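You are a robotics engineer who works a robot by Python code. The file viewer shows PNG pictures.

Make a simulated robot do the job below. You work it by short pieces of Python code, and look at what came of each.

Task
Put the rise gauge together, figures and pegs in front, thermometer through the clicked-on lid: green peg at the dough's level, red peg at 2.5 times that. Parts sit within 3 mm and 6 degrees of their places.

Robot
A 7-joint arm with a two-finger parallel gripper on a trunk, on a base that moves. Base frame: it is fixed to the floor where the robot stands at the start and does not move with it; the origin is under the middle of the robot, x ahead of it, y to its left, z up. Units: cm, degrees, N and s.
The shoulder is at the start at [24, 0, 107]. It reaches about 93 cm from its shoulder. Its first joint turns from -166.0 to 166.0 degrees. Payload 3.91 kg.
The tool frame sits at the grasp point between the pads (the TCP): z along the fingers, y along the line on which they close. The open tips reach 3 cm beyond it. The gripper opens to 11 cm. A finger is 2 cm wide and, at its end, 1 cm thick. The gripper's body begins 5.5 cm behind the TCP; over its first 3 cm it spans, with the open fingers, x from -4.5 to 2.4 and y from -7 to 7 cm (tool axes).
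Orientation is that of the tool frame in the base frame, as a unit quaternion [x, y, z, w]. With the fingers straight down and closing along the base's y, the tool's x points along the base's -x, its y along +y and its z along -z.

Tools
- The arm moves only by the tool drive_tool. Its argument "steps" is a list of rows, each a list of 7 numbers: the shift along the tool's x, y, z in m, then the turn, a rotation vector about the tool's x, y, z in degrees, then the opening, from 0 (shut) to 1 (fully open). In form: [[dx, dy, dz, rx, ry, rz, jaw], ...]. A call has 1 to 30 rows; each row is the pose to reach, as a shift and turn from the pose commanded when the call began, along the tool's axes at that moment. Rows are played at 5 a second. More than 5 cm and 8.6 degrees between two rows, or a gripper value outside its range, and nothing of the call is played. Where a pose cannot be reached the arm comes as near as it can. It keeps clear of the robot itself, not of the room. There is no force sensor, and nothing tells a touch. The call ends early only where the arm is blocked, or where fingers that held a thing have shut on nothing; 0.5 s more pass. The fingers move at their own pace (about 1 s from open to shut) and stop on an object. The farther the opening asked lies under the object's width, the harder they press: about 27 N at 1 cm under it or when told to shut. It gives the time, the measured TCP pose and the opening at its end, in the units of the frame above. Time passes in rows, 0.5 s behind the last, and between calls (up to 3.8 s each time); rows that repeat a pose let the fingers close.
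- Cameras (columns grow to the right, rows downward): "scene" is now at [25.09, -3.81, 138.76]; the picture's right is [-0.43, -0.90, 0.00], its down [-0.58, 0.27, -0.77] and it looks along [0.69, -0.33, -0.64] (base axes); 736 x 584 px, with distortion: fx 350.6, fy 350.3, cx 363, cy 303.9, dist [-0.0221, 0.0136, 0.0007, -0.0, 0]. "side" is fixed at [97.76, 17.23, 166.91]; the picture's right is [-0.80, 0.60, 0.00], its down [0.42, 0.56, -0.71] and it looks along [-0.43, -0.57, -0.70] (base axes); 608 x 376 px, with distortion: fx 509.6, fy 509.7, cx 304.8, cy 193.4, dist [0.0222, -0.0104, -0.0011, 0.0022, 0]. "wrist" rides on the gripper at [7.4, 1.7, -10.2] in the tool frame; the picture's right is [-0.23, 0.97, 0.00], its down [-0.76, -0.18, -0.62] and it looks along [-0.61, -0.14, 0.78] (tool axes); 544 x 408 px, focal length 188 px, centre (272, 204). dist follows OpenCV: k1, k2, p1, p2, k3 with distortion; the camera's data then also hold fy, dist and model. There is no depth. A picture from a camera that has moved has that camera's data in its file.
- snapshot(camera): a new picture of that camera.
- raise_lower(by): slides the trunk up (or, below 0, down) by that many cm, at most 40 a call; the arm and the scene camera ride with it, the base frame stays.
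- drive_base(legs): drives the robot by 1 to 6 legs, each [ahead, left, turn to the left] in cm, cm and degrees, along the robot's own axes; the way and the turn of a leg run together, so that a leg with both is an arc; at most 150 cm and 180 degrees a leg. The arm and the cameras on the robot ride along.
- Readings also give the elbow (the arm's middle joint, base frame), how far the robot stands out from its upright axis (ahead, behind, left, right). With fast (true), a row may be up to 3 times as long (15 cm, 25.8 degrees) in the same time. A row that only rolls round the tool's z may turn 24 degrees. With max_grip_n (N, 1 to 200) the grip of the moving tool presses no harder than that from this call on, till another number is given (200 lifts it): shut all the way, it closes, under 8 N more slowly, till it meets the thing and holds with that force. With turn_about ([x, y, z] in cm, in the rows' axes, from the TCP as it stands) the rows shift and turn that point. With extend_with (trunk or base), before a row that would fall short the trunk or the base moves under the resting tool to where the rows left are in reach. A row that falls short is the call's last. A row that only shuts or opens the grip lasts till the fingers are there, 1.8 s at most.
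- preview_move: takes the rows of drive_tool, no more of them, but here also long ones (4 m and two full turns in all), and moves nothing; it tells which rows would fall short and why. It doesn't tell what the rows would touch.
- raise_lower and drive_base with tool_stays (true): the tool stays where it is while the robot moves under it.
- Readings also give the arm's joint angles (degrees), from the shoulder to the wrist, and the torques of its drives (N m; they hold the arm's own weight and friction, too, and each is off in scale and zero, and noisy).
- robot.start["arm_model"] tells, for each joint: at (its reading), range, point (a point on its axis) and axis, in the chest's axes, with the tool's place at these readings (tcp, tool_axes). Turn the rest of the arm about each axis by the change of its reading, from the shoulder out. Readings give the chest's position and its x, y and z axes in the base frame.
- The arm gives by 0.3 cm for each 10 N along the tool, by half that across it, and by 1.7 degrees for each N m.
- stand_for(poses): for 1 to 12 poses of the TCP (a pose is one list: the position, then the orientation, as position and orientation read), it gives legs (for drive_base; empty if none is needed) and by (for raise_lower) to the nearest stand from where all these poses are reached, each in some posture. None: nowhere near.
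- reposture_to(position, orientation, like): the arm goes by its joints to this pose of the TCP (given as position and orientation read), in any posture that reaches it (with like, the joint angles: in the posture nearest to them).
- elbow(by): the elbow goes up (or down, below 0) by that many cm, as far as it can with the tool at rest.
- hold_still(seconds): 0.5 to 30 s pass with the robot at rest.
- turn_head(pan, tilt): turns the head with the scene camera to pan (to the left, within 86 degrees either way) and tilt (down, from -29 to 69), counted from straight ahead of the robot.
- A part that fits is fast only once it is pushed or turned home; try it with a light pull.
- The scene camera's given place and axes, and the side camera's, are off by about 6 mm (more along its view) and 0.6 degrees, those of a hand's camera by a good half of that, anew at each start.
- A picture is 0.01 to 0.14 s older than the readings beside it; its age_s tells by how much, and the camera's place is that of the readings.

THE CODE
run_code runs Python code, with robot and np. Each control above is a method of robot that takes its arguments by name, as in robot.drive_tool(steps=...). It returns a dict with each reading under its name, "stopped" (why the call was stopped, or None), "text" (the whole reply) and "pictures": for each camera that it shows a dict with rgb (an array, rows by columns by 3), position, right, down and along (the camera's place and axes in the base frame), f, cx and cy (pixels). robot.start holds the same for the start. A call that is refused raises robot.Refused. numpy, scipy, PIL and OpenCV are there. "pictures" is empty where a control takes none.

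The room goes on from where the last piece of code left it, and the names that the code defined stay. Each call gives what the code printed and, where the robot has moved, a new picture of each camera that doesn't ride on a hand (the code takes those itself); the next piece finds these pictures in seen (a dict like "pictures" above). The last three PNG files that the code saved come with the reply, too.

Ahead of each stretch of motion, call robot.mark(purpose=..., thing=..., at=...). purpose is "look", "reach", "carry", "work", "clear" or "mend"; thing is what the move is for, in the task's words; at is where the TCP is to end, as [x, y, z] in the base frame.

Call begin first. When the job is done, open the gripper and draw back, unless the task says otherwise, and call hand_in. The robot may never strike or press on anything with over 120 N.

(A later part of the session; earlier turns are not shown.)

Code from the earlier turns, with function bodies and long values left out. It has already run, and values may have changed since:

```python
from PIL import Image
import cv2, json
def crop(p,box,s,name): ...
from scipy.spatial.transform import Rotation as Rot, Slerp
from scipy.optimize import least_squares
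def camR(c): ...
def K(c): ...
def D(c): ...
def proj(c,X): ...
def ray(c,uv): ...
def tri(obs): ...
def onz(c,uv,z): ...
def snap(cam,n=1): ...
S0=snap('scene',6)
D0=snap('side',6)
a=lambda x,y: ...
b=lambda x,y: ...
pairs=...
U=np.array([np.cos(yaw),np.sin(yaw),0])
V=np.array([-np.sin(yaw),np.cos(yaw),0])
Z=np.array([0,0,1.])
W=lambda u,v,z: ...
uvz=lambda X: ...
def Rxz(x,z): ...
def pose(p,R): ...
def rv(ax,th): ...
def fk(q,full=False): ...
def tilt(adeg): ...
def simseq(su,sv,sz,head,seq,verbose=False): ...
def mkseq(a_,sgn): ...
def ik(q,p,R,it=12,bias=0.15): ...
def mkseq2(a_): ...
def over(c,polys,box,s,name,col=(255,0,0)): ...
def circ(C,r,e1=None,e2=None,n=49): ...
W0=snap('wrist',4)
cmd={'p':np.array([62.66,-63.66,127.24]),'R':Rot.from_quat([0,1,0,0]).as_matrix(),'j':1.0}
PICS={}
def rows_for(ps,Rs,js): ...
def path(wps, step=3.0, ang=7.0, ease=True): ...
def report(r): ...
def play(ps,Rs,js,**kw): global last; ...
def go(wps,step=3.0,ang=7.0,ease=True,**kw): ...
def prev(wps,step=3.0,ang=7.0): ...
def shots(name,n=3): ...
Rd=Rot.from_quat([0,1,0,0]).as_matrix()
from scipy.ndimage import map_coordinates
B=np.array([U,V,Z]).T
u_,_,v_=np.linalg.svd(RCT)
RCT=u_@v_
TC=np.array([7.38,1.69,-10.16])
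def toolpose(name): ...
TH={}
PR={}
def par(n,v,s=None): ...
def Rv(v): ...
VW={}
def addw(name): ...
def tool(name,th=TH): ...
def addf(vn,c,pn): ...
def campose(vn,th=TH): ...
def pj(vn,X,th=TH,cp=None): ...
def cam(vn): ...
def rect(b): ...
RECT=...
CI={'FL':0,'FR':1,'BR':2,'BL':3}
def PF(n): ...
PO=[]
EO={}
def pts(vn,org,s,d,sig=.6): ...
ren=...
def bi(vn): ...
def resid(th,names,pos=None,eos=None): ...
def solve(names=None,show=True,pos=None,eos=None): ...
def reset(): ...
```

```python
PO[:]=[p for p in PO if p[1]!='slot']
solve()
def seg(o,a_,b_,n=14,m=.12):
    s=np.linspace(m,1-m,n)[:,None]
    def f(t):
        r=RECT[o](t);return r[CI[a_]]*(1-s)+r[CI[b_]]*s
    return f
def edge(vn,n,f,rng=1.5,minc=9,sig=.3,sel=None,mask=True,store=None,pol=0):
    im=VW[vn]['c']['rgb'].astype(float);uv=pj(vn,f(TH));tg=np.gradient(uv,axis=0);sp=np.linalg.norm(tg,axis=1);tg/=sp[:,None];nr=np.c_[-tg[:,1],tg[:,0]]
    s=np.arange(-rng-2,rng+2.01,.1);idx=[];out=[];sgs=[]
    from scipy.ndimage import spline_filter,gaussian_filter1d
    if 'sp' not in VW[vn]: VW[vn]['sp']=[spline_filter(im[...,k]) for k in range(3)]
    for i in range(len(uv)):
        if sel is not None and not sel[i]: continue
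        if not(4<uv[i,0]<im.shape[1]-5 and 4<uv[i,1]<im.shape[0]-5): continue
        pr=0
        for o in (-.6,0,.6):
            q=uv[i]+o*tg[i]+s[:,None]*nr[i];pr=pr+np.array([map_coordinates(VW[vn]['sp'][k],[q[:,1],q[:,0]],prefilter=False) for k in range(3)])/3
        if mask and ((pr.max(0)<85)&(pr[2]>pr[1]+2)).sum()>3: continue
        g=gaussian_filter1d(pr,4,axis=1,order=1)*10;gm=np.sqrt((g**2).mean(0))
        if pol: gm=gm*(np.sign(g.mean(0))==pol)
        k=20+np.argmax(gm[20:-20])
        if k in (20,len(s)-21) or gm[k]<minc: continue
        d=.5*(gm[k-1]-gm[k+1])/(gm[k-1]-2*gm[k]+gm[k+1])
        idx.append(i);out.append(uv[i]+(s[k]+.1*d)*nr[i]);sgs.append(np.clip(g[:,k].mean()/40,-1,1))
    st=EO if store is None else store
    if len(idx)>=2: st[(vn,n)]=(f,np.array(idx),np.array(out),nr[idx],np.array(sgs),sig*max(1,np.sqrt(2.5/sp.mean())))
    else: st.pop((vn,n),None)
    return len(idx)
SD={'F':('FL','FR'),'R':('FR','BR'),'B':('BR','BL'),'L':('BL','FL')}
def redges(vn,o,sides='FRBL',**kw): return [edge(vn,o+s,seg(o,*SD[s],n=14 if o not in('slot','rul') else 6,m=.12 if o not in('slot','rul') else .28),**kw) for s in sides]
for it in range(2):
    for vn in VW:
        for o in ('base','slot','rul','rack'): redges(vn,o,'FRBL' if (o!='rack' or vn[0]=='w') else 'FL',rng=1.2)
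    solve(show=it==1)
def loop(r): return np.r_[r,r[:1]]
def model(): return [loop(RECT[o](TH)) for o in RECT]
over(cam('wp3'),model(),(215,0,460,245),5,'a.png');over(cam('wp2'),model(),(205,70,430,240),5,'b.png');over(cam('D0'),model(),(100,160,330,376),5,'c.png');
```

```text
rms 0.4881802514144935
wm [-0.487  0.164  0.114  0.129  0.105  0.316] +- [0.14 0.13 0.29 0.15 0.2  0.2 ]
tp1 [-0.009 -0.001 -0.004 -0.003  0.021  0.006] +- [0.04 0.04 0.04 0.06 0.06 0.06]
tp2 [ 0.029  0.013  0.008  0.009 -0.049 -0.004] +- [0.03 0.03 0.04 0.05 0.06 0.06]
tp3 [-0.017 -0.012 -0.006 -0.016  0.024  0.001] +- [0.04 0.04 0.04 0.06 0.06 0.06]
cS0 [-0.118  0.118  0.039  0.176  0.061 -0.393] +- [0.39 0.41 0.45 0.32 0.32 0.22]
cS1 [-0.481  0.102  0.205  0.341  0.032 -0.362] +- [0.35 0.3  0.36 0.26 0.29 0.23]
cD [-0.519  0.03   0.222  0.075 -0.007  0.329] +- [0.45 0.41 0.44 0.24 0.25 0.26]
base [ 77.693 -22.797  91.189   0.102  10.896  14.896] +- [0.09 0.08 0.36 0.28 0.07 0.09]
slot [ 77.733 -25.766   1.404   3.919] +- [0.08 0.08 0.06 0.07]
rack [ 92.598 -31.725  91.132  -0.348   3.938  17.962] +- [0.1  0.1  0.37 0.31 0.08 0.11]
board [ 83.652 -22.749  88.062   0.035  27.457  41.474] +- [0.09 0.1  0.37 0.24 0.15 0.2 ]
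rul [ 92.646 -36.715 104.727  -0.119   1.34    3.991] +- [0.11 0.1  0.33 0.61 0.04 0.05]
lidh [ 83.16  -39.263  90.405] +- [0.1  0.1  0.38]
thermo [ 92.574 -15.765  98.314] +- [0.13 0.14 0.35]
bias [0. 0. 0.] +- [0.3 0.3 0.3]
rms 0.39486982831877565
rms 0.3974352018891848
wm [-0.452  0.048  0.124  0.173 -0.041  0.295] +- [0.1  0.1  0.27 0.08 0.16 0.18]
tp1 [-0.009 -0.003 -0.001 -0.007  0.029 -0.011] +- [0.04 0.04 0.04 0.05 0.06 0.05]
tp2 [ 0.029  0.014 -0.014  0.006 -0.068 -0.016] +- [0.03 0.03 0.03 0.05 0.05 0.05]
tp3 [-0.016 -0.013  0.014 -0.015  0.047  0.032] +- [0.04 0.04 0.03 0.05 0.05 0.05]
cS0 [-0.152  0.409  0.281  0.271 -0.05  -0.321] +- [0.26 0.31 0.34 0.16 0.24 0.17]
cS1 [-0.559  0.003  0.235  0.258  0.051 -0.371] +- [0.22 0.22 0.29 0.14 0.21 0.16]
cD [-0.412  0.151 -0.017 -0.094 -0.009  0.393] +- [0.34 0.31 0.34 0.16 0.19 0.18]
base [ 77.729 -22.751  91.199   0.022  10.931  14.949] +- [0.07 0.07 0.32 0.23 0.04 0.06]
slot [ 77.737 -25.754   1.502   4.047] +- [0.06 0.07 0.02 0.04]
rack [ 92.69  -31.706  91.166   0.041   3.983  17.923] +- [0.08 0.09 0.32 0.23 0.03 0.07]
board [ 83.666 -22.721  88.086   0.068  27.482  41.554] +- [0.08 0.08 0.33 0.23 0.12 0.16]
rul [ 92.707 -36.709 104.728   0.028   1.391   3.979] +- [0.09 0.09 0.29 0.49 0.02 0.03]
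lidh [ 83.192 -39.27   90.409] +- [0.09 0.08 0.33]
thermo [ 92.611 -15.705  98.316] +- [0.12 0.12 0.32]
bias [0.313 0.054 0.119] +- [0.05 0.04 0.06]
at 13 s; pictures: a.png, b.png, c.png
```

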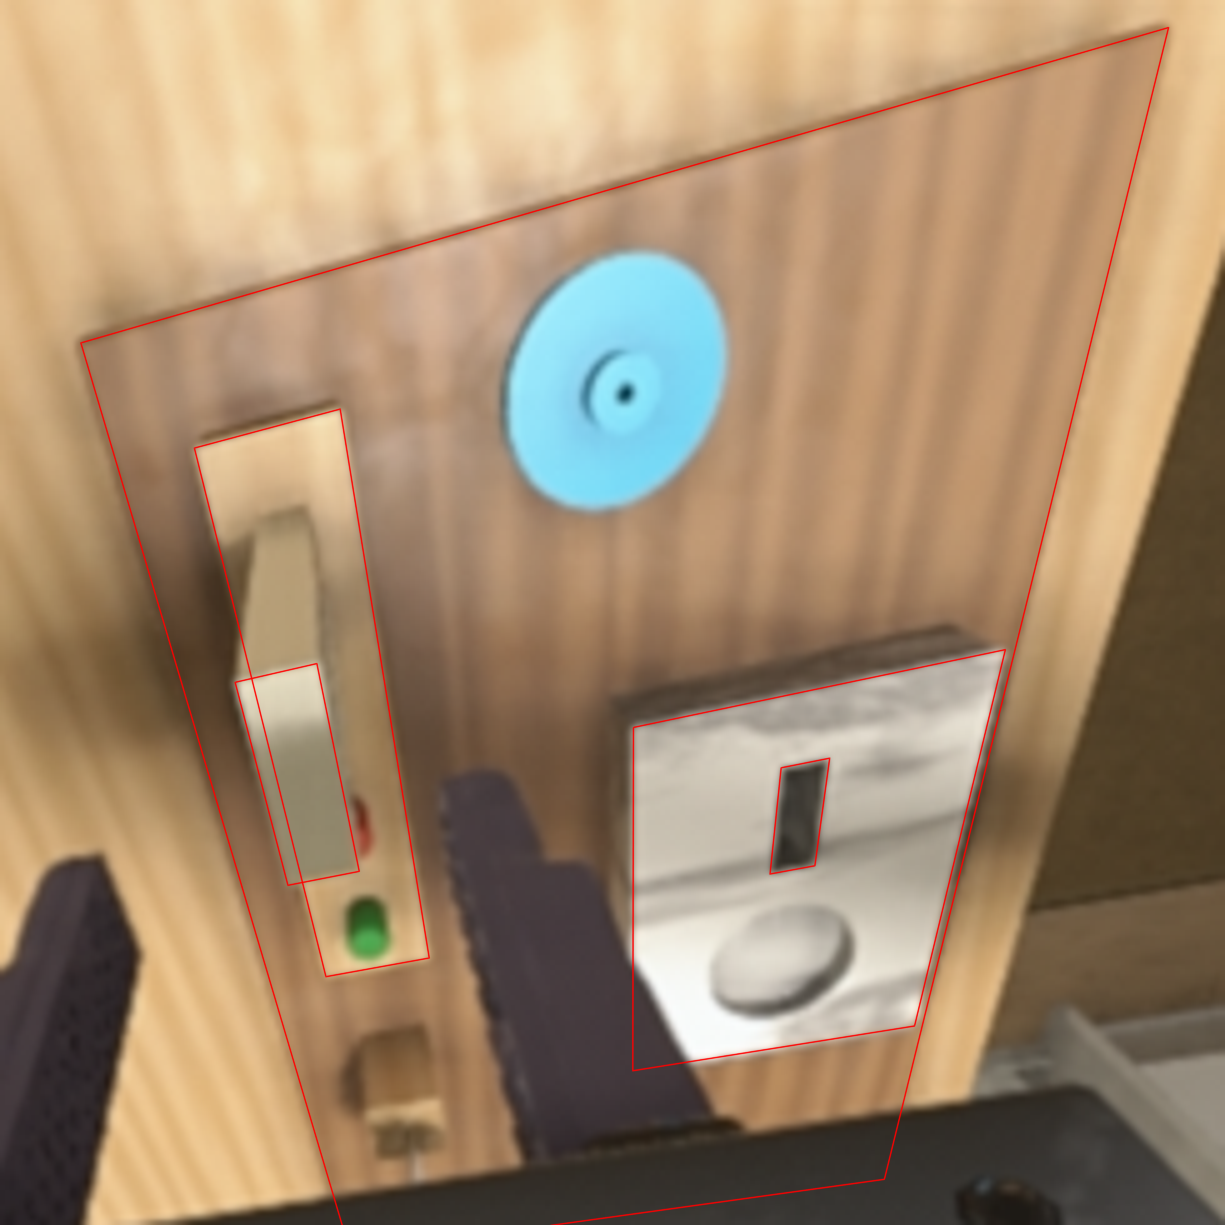

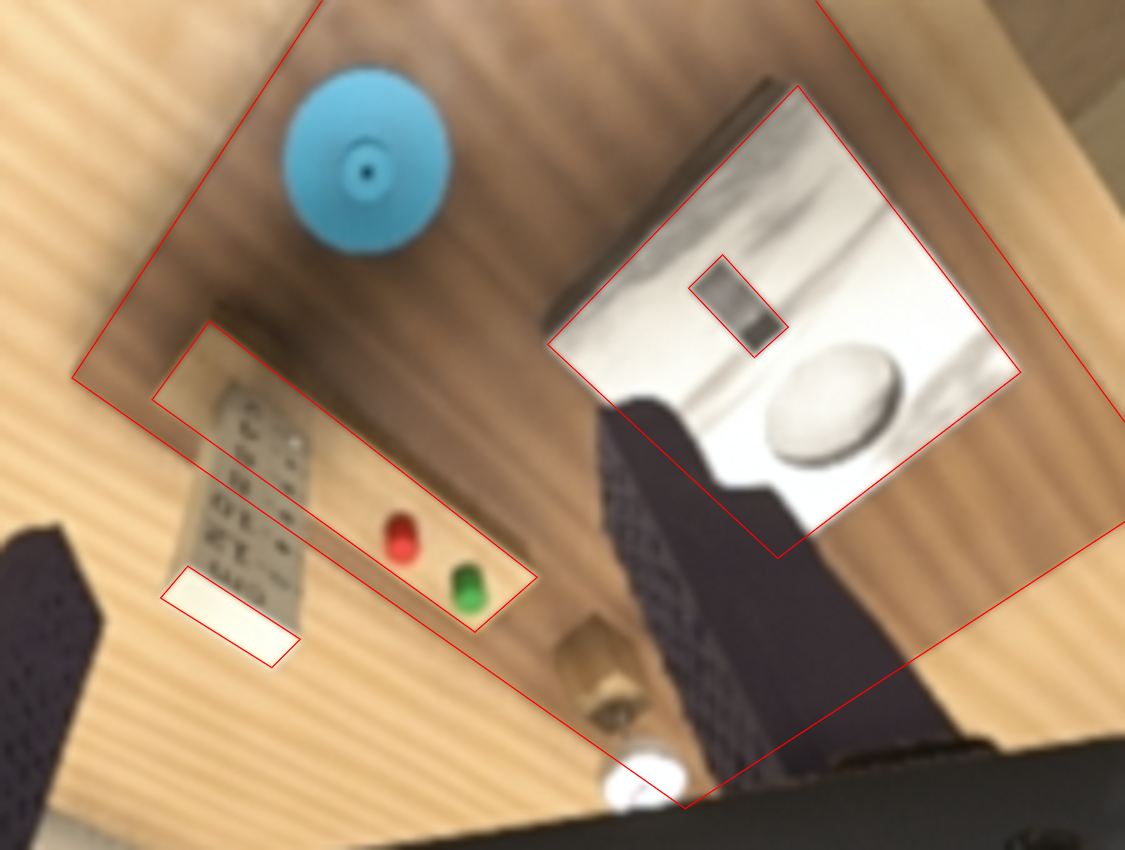

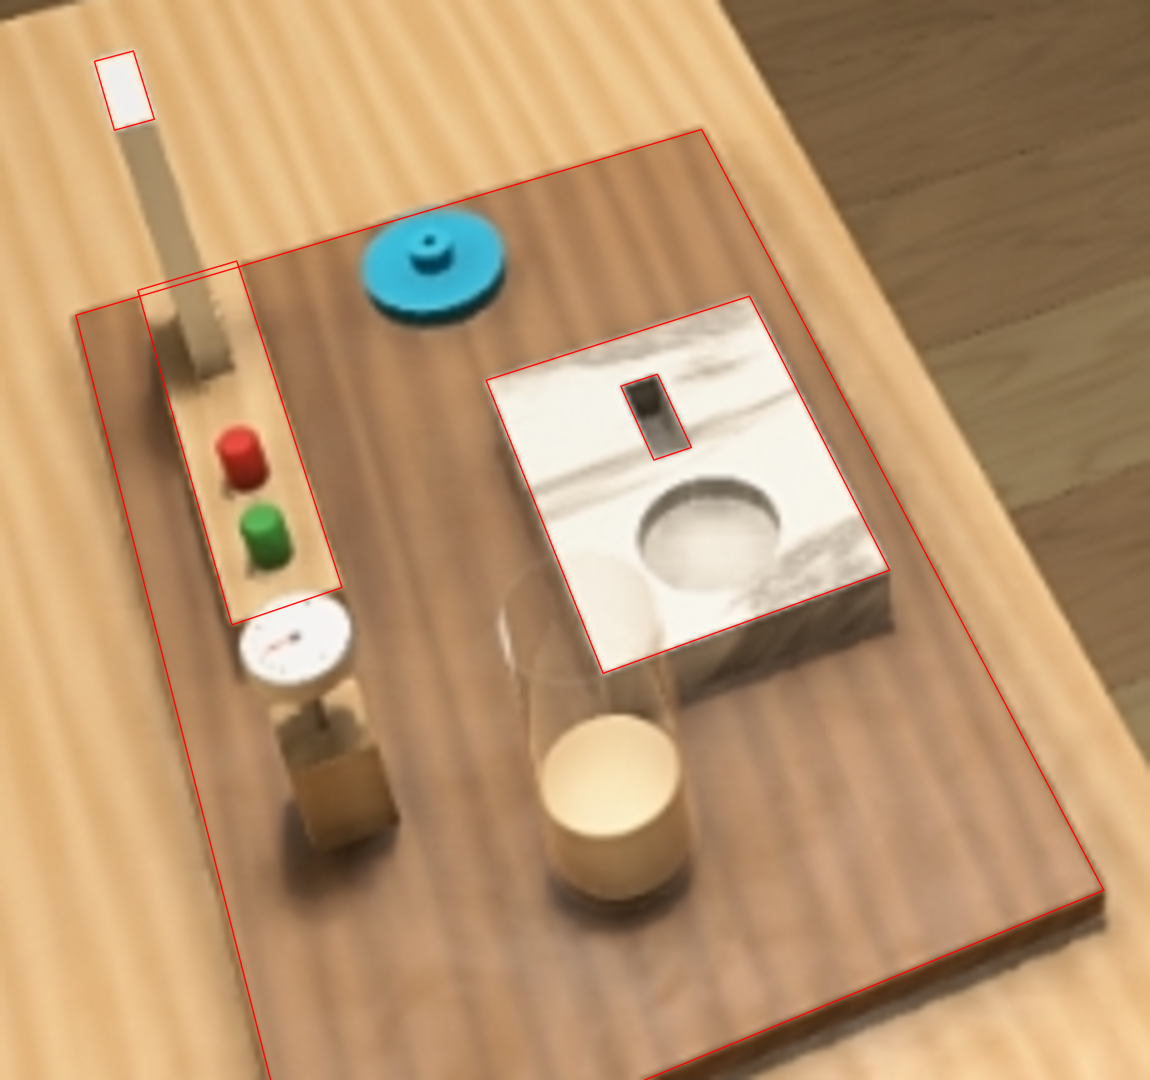

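```python
def tiles(lst,name,cols):
    h=max(i.shape[0] for i in lst);w=max(i.shape[1] for i in lst);rows=-(-len(lst)//cols);o=np.zeros((rows*h,cols*w,3),np.uint8)
    for k,i in enumerate(lst): o[k//cols*h:k//cols*h+i.shape[0],k%cols*w:k%cols*w+i.shape[1]]=i
    Image.fromarray(o).save(name)
def intool(name,X,th=TH):
    p,R=tool(name,th);return p+np.atleast_2d(X)@R.T
L=[]
for sg in (-1,1):
  for n in ('p1','p2','p3'):
    o=PICS[n]['meas'][2]/2*sg
    X=intool(n,[[1,o,-3],[1,o,3],[-1,o,3],[-1,o,-3]]);c=pj('w'+n,intool(n,[0,o,2]))[0].round().astype(int)
    box=(c[0]-25,c[1]-25,c[0]+25,c[1]+35);print(n,sg,box)
    cc=cam('w'+n);cc['rgb']=(255*(cc['rgb']/255.)**.6).astype(np.uint8)
    L.append(over(cc,[X],box,8,None))
tiles(L,'a.png',3)
c=cam('D0');c['rgb']=PICS['p3']['side']['rgb'];o=4.95/2
fing=[intool('p3',[[1,s*o,-3],[1,s*o,3],[-1,s*o,3],[-1,s*o,-3]]) for s in(-1,1)]
i1=over(c,fing,(70,115,150,195),8,None)
c=cam('S1');c['rgb']=PICS['p3']['scene']['rgb']
i2=over(c,fing,(450,235,530,315),8,None);tiles([i1,i2],'b.png',2)
```

```text
p1 -1 (np.int64(176), np.int64(166), np.int64(226), np.int64(226))
p2 -1 (np.int64(195), np.int64(162), np.int64(245), np.int64(222))
p3 -1 (np.int64(213), np.int64(158), np.int64(263), np.int64(218))
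p1 1 (np.int64(323), np.int64(137), np.int64(373), np.int64(197))
p2 1 (np.int64(300), np.int64(141), np.int64(350), np.int64(201))
p3 1 (np.int64(279), np.int64(146), np.int64(329), np.int64(206))
at 13 s; pictures: a.png, b.png
```

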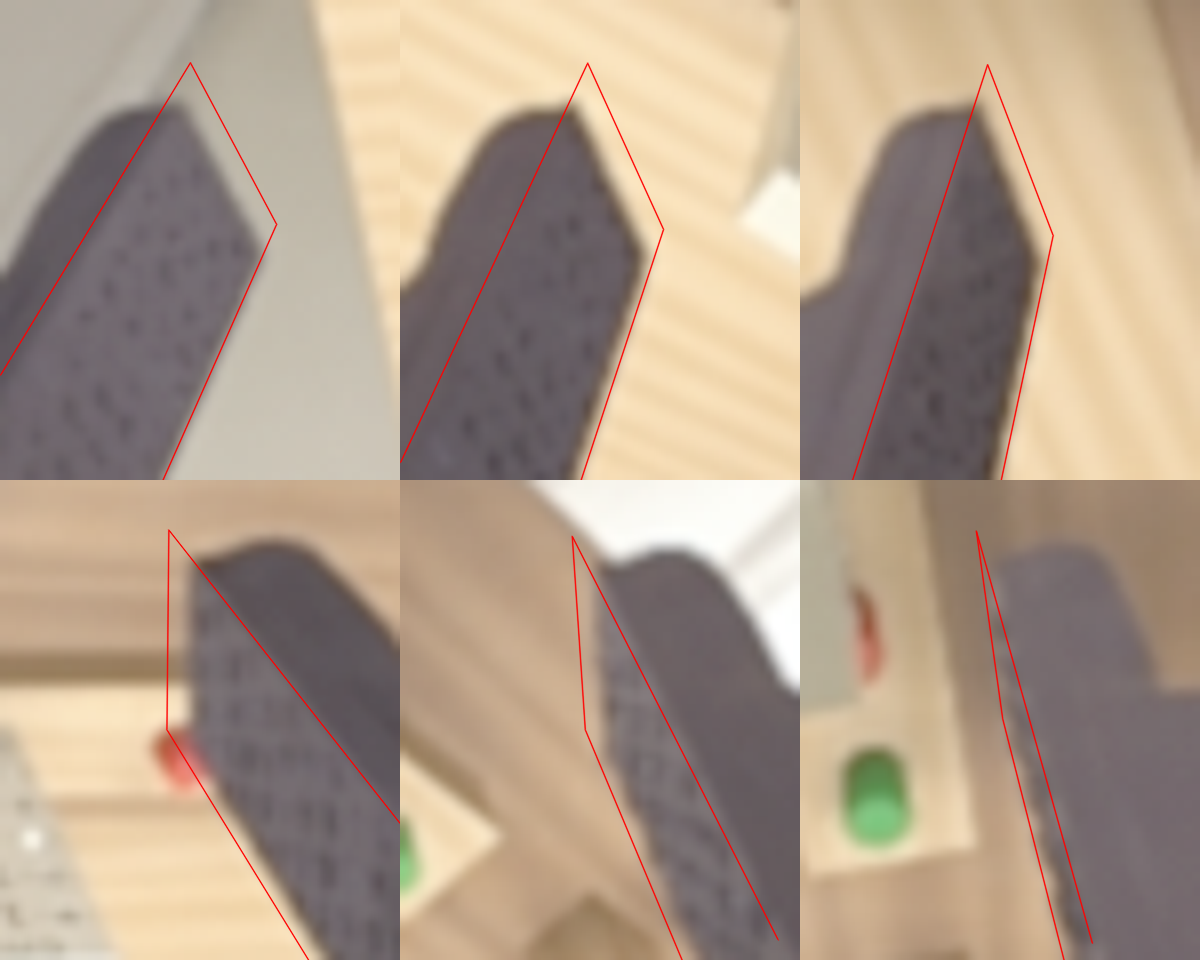

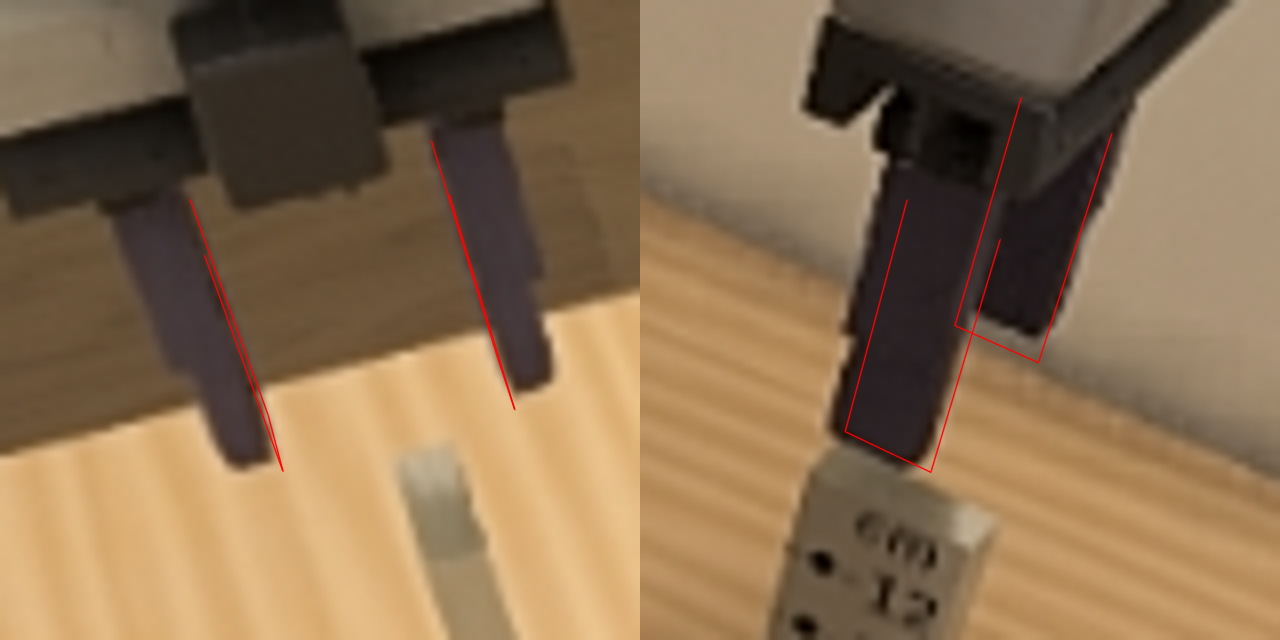

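```python
par('fing',[.9,2.9,0],[.15,.15,.1])
tipobs={('p1',-1):((176,166),(182,99),(262,252)),('p2',-1):((195,162),(173,100),(243,257)),('p3',-1):((213,158),(178,101),(239,262)),
('p1',1):((323,137),(193,76),(190,250)),('p2',1):((300,141),(193,82),(204,258)),('p3',1):((279,146),(194,78),None)}
for n in ('p1','p2','p3'): par('o'+n,[(PICS[n]['meas'][2]+11*PICS[n]['cmd']['j'])/2],[.05])
for (n,sg),(org,pa,pb) in tipobs.items():
    for sx,p in ((1,pa),(-1,pb)):
        if p: PO.append(('w'+n,'tip',(lambda t,n=n,sg=sg,sx=sx:intool(n,[sx*t['fing'][0],sg*(t['o'+n][0]/2+t['fing'][2]),t['fing'][1]],t)),np.array(org)+np.array(p)/8-.5,.5 if (sx==1 or sg==-1) else 1))
PR['base']=(np.array([0,0,0,0,11,15.]),np.array([1e4]*4+[.015,.015]));PR['rack']=(np.array([0,0,0,0,4,18.]),np.array([1e4]*4+[.02,.02]))
X_,Y_=np.eye(3)[:2]
def cf(n,m=33): return lambda t:circ(t[n][:3],t[n][3],X_,Y_,m)
par('sock',[77.75,-19.55,2.75]);sockf=lambda t:circ(np.r_[t['sock'][:2],t['base'][2]],t['sock'][2],X_,Y_,33)
par('dough',[84.5,-10.35,92.45,2.45]);par('dial',[92.65,-15.7,98.3,1.8]);par('lid',[83.2,-39.27,89.3,3.05])
def far(vn,f,lim=0):
    X=f(TH);c=X[:-1].mean(0);d=campose(vn)[0]-c;d[2]=0;d/=np.linalg.norm(d);e=X-c;return (e@d)/np.linalg.norm(e,axis=1)<lim
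solve(show=['wm','fing','base'])
dz=TH['base'][2]-91.2
for n in ('dough','dial','lid'): TH[n][2]+=dz
for it in range(2):
    for vn in VW:
        edge(vn,'sock',sockf,sel=far(vn,sockf,.45),rng=1.2)
        edge(vn,'lid',cf('lid'),sel=far(vn,cf('lid'),.2) if vn=='wp1' else None,rng=1.2)
        if vn in('wp1','S0','S1','D0'): edge(vn,'dough',cf('dough'))
        if vn in('S0','S1','D0'): edge(vn,'dial',cf('dial'))
    solve(show=it==1)
def model(): return [loop(RECT[o](TH)) for o in RECT]+[sockf(TH)]+[cf(n)(TH) for n in ('dough','dial','lid')]
d=TH['dough'];jar=[circ([d[0],d[1],TH['board'][2]+h],2.7,X_,Y_) for h in (0,12)]
over(cam('S1'),model()+jar,(290,255,520,470),5,'a.png');over(cam('D0'),model()+jar,(100,160,330,376),5,'c.png');
```

```text
rms 0.4072187673871003
wm [-0.381  0.082  0.321  0.133  0.136  0.059] +- [0.06 0.04 0.15 0.08 0.11 0.11]
base [ 77.757 -22.706  90.875  -0.272  10.987  15.005] +- [0.05 0.05 0.16 0.15 0.01 0.01]
fing [0.932 2.854 0.1  ] +- [0.02 0.13 0.04]
rms 0.407218745447693
rms 0.40721874361740845
wm [-0.381  0.082  0.321  0.133  0.136  0.059] +- [0.06 0.04 0.15 0.08 0.11 0.11]
tp1 [-0.021 -0.007  0.01  -0.01   0.037  0.006] +- [0.04 0.04 0.03 0.05 0.05 0.05]
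tp2 [ 0.035  0.026 -0.011  0.009 -0.077 -0.012] +- [0.03 0.03 0.03 0.05 0.05 0.05]
tp3 [-0.01  -0.022  0.001 -0.014  0.038  0.03 ] +- [0.03 0.03 0.03 0.05 0.05 0.05]
cS0 [-0.212  0.698  0.176  0.296 -0.184 -0.524] +- [0.19 0.26 0.27 0.15 0.21 0.13]
cS1 [-0.782  0.133  0.113  0.28  -0.163 -0.565] +- [0.18 0.17 0.19 0.13 0.18 0.11]
cD [-0.054  0.273 -0.016 -0.041 -0.217  0.205] +- [0.28 0.2  0.26 0.15 0.16 0.13]
base [ 77.757 -22.706  90.875  -0.272  10.987  15.005] +- [0.05 0.05 0.16 0.15 0.01 0.01]
slot [ 77.748 -25.719   1.498   4.049] +- [0.05 0.05 0.02 0.03]
rack [ 92.722 -31.763  90.83   -0.252   4.002  17.999] +- [0.05 0.06 0.16 0.16 0.01 0.02]
board [ 83.708 -22.71   87.753  -0.222  27.574  41.692] +- [0.07 0.07 0.17 0.15 0.08 0.09]
rul [ 92.715 -36.782 104.45   -0.24    1.402   3.994] +- [0.04 0.05 0.16 0.46 0.02 0.02]
lidh [ 83.153 -39.307  90.076] +- [0.07 0.07 0.19]
thermo [ 92.723 -15.716  98.02 ] +- [0.09 0.1  0.18]
bias [0.283 0.028 0.084] +- [0.04 0.04 0.05]
fing [0.932 2.854 0.1  ] +- [0.02 0.13 0.04]
op1 [11.021] +- [0.04]
op2 [7.955] +- [0.04]
op3 [4.972] +- [0.04]
sock [  98484.075 -215454.392  432345.035] +- [0. 0. 0.]
dough [ 43833.983 -44595.314  14325.558 631134.74 ] +- [0. 0. 0. 0.]
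dial [ 257370.06  -157579.299  107143.879   56398.818] +- [0. 0. 0. 0.]
lid [ 520535.454 -161650.286   74123.52   581543.908] +- [0. 0. 0. 0.]
code8:7: RuntimeWarning: invalid value encountered in cast
  else: cv2.polylines(im,[np.round(p*16).astype(np.int32)],False,col,1,cv2.LINE_AA,4)
at 13 s; pictures: a.png, c.png
```

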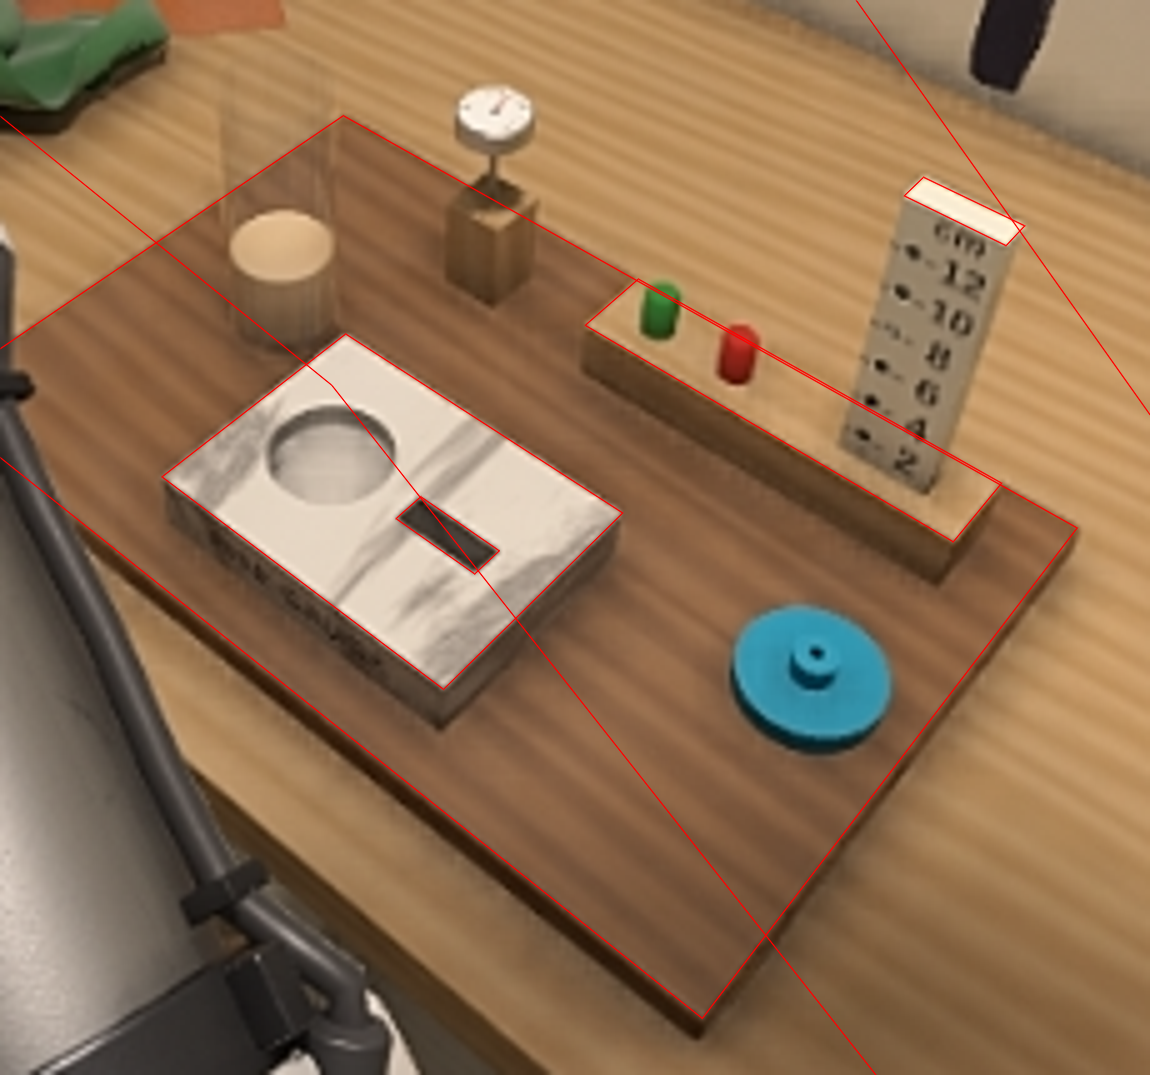

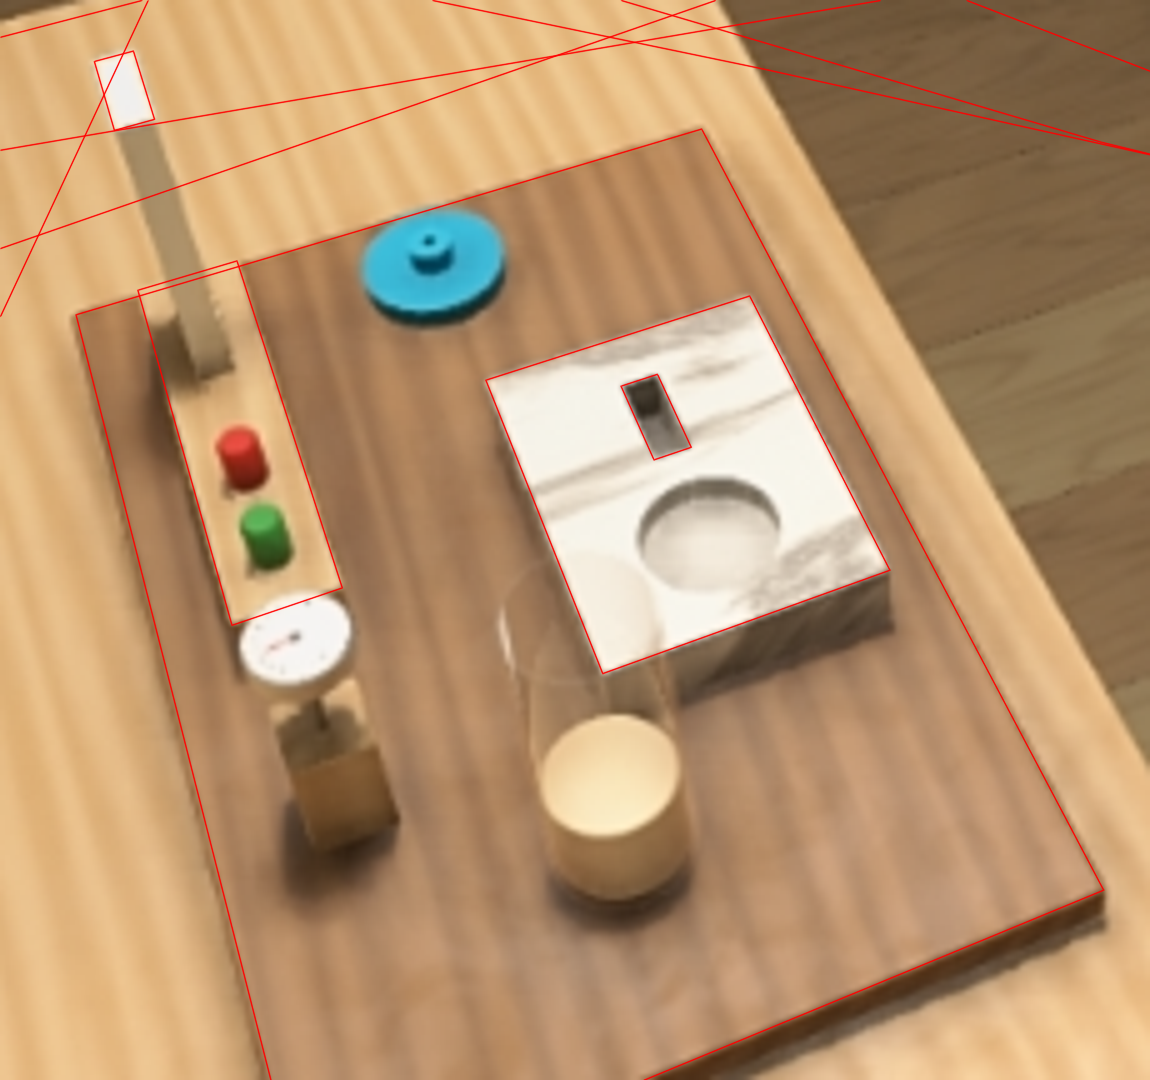

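```python
par('sock',[77.76,-19.5,2.75],2);par('dough',[84.55,-10.3,92.15,2.45],2);par('dial',[92.72,-15.7,98,1.8],2);par('lid',[83.15,-39.3,89.0,3.05],2)
for it in range(3):
    for vn in VW:
        edge(vn,'sock',sockf,sel=far(vn,sockf,.45),rng=1.2)
        edge(vn,'lid',cf('lid'),sel=far(vn,cf('lid'),.2) if vn=='wp1' else None,rng=1.2)
        if vn in('wp1','S0','S1','D0'): edge(vn,'dough',cf('dough'))
        if vn in('S0','S1','D0'): edge(vn,'dial',cf('dial'))
    solve(['sock','dough','dial','lid'],show=it==2)
solve(show=['wm','base','slot','rul','sock','dough','dial','lid'])
d=TH['dough'];jar=[circ([d[0],d[1],TH['board'][2]+h],2.7,X_,Y_) for h in (0,12)]
def onplane(vn,uv,ax,val):
    c=cam(vn);d=ray(c,uv);return c['position']+d*(val-c['position'][ax])/d[ax]
for x,y in ((913,252),(902,292),(881,366),(872,401),(863,435)): print(onplane('S1',(290+x/5-.5,255+y/5-.5),0,92.02))
for x,y in ((870,156),(855,214),(847,268),(838,319),(829,370),(819,419)): print(onplane('S0',(335+x/7-.5,195+y/7-.5),0,92.02))
for k in('green','red'): print(k,tri([(cam('S0'),a(*pairs[k][0])),(cam('D0'),b(*pairs[k][1]))]))
over(cam('S1'),model()+jar,(290,255,520,470),5,'a.png');over(cam('D0'),model()+jar,(100,160,330,376),5,'c.png');
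```

```text
rms 0.4234574566981028
rms 0.4166120669042166
rms 0.416609907779691
sock [ 77.777 -19.517   2.67 ] +- [0.01 0.01 0.01]
dough [ 84.478 -10.267  92.322   2.31 ] +- [0.01 0.01 0.01 0.01]
dial [ 92.706 -15.683  98.028   1.724] +- [0.01 0.02 0.02 0.01]
lid [ 83.155 -39.295  89.039   2.915] +- [0.01 0.01 0.02 0.01]
rms 0.41271769649288276
wm [-0.369  0.092  0.3    0.133  0.158  0.073] +- [0.06 0.04 0.15 0.07 0.11 0.11]
base [ 77.756 -22.716  90.875  -0.258  10.989  15.002] +- [0.05 0.05 0.16 0.15 0.01 0.01]
slot [ 77.746 -25.728   1.5     4.051] +- [0.05 0.05 0.02 0.03]
rul [ 92.72  -36.784 104.446  -0.228   1.403   3.998] +- [0.04 0.05 0.15 0.46 0.02 0.02]
sock [ 77.775 -19.526   2.672] +- [0.05 0.05 0.01]
dough [ 84.47  -10.282  92.329   2.31 ] +- [0.07 0.06 0.16 0.01]
dial [ 92.703 -15.704  98.032   1.725] +- [0.06 0.07 0.16 0.01]
lid [ 83.158 -39.307  89.03    2.916] +- [0.05 0.05 0.16 0.01]
[ 92.02  -35.638 102.227]
[ 92.02  -35.642 100.198]
[ 92.02  -35.625  96.192]
[ 92.02  -35.653  94.207]
[ 92.02  -35.672  92.196]
[ 92.02  -35.76  102.302]
[ 92.02  -35.603 100.228]
[ 92.02  -35.674  98.207]
[ 92.02  -35.689  96.246]
[ 92.02  -35.705  94.225]
[ 92.02  -35.669  92.232]
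green (array([ 92.687, -25.138,  93.149]), [[-0.0, 0.0], [-0.0, -0.1]])
red (array([ 92.688, -29.124,  93.174]), [[-0.1, 0.1], [-0.1, -0.1]])
at 13 s; pictures: a.png, c.png
```

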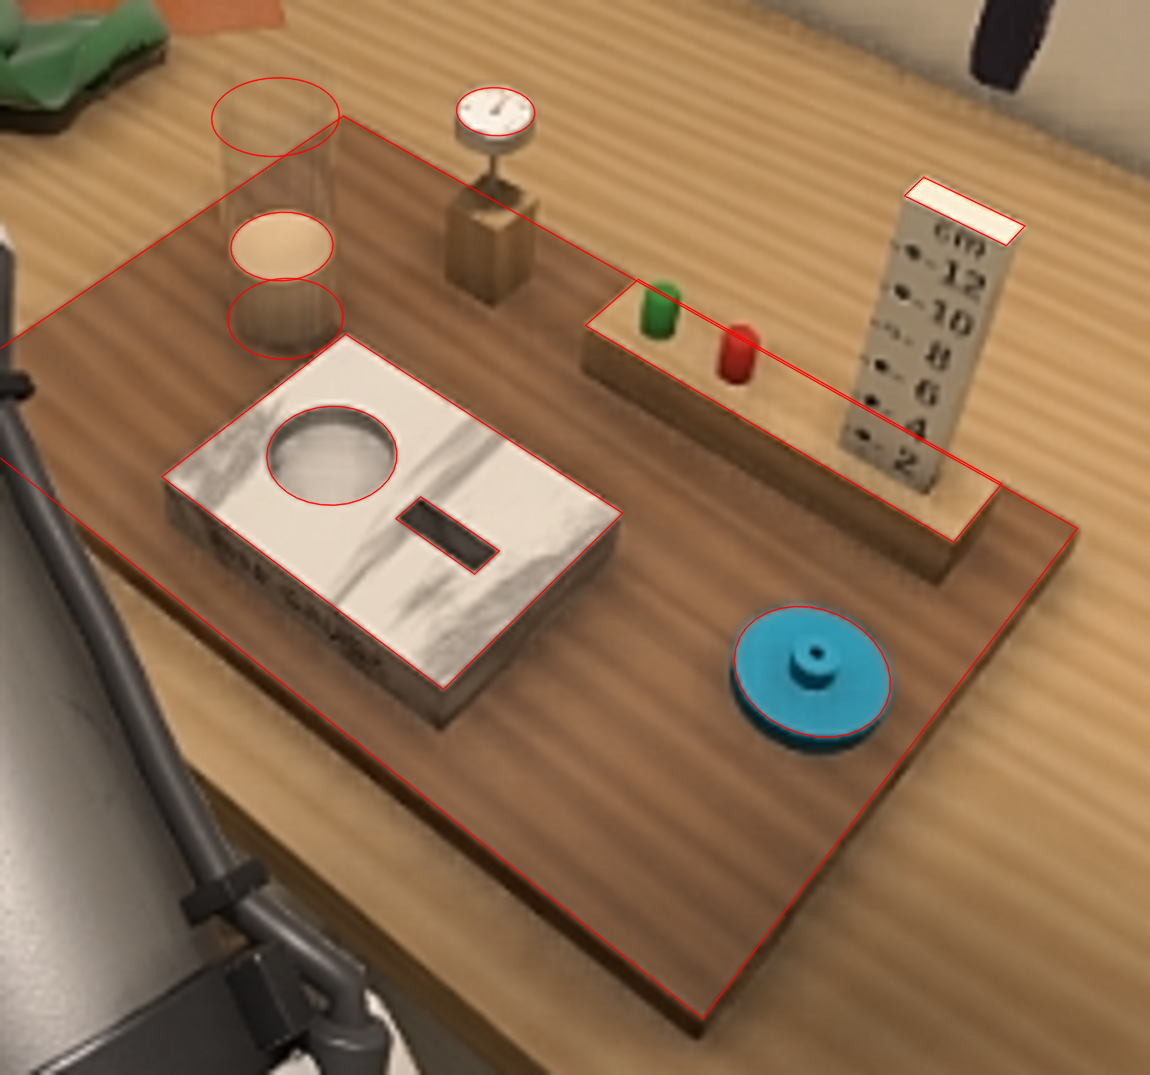

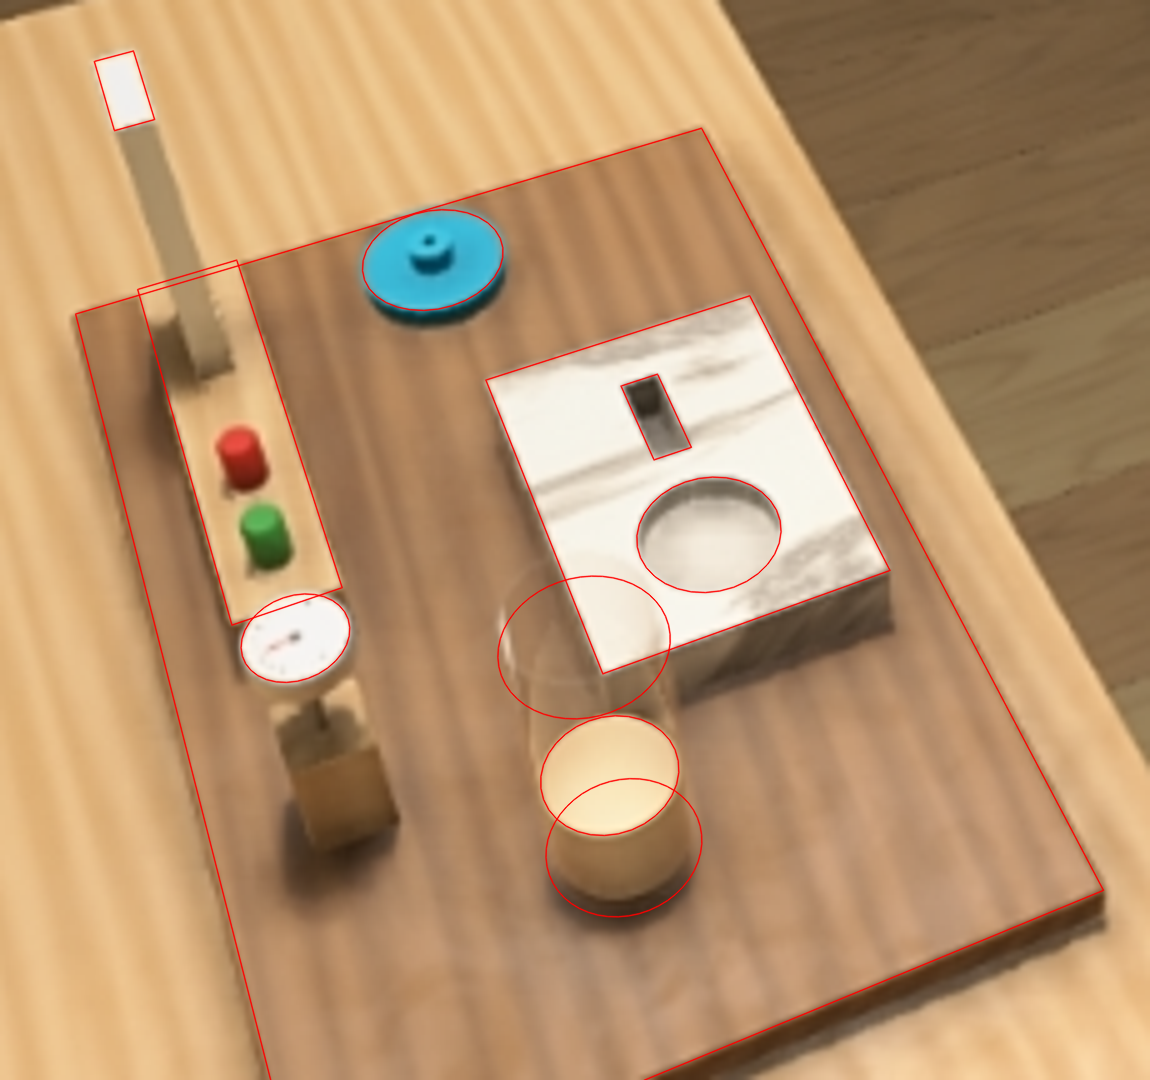

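```python
RD=rv(Z,np.radians(-0.25))@Rxz(-V,-Z)
robot.mark(purpose='reach',thing='scale of the rise gauge',at=W(92.72,-36.78,103.4).tolist())
go([(W(92.72,-36.78,107.5),RD,4),(W(92.72,-36.78,103.4),RD,3)],step=2.2)
def grip(o,**kw): return play([cmd['p']],[cmd['R']],[o/11.],**kw)
grip(0)
p=shots('p4');addw('p4')
over(cam('wp4'),model(),(200,0,500,245),4,'a.png');
```

```text
t 14.4 cmd [ 92.72 -36.78 103.4 ] err [-0.021  0.008  0.17 ] rot [-0.089  0.072 -0.012] open 2.97 stop None
   q [-60.3, 104.7, 88.5, 97.1, 75.2, 89.6, 65.6] tau [1.14, 21.42, -7.02, -2.04, 0.14, -0.15, -0.01]
t 15.4 cmd [ 92.72 -36.78 103.4 ] err [-0.012  0.01   0.16 ] rot [-0.089  0.072 -0.012] open 1.4 stop None
   q [-60.3, 104.7, 88.5, 97.1, 75.2, 89.6, 65.6] tau [0.41, 21.92, -7.33, -1.78, 0.08, -0.04, -0.06]
at 15 s; pictures: scene, side, a.png
```

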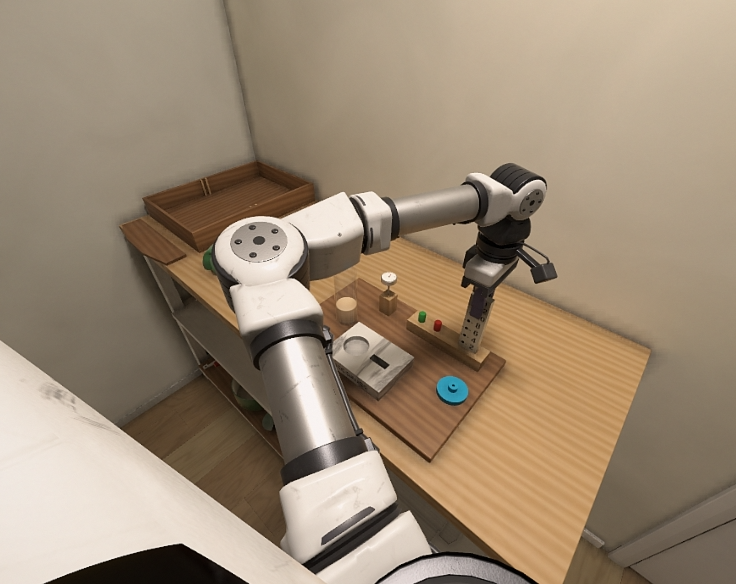

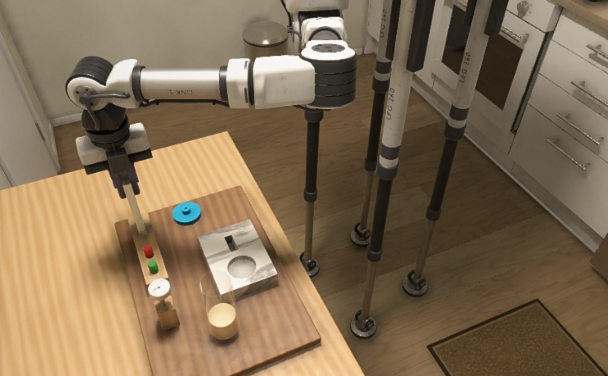

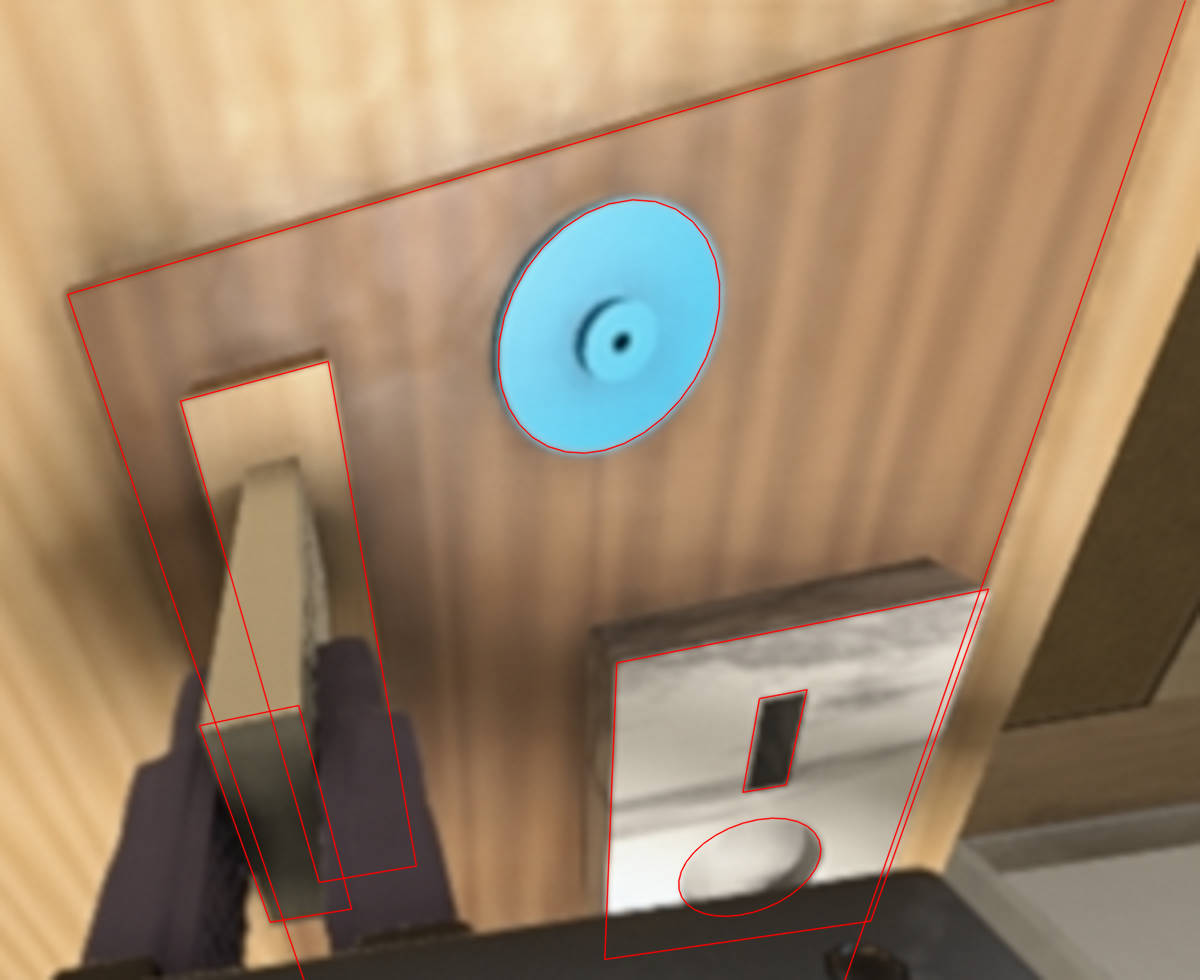

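```python
robot.mark(purpose='carry',thing='scale of the rise gauge',at=W(77.75,-25.73,103.4).tolist())
go([(W(92.72,-36.78,107.2),None,None),(W(89,-34,109.5),None,None),(W(80,-27.4,109.3),None,None),(W(77.75,-25.73,107.3),None,None)],step=2.5)
p=shots('p5');addw('p5')
addf('D5',p['side'],'cD');addf('S5',p['scene'],'cS1');VW['S5']['p']=VW['S1']['p'];VW['S5']['R']=VW['S1']['R']
def held(frm,to,X):
    p0,R0=tool(frm);return intool(to,(X-p0)@R0)
rr=rect(TH['rul']);bot=rr.copy();bot[:,2]=88.4
hl=[held('p4','p5',loop(bot))]+[held('p4','p5',np.array([rr[i],bot[i]])) for i in range(4)]
tiles([over(cam('wp5'),m,(235,75,315,175),7,None) for m in ([],model()+hl)],'a.png',2)
tiles([over(cam('D5'),m,(205,205,255,265),10,None) for m in ([],model()+hl)]+[over(cam('S5'),m,(355,325,405,385),10,None) for m in ([],model()+hl)],'b.png',2)
```

```text
t 18.0 cmd [ 77.75 -25.73 107.3 ] err [-0.062 -0.049  0.12 ] rot [-0.089  0.072 -0.012] open 1.4 stop None
   q [-88.3, 105.5, 80.0, 109.2, 72.0, 94.0, 79.7] tau [0.89, 19.96, -7.14, -2.3, 0.05, 0.05, -0.03]
at 18 s; pictures: scene, side, a.png, b.png
```

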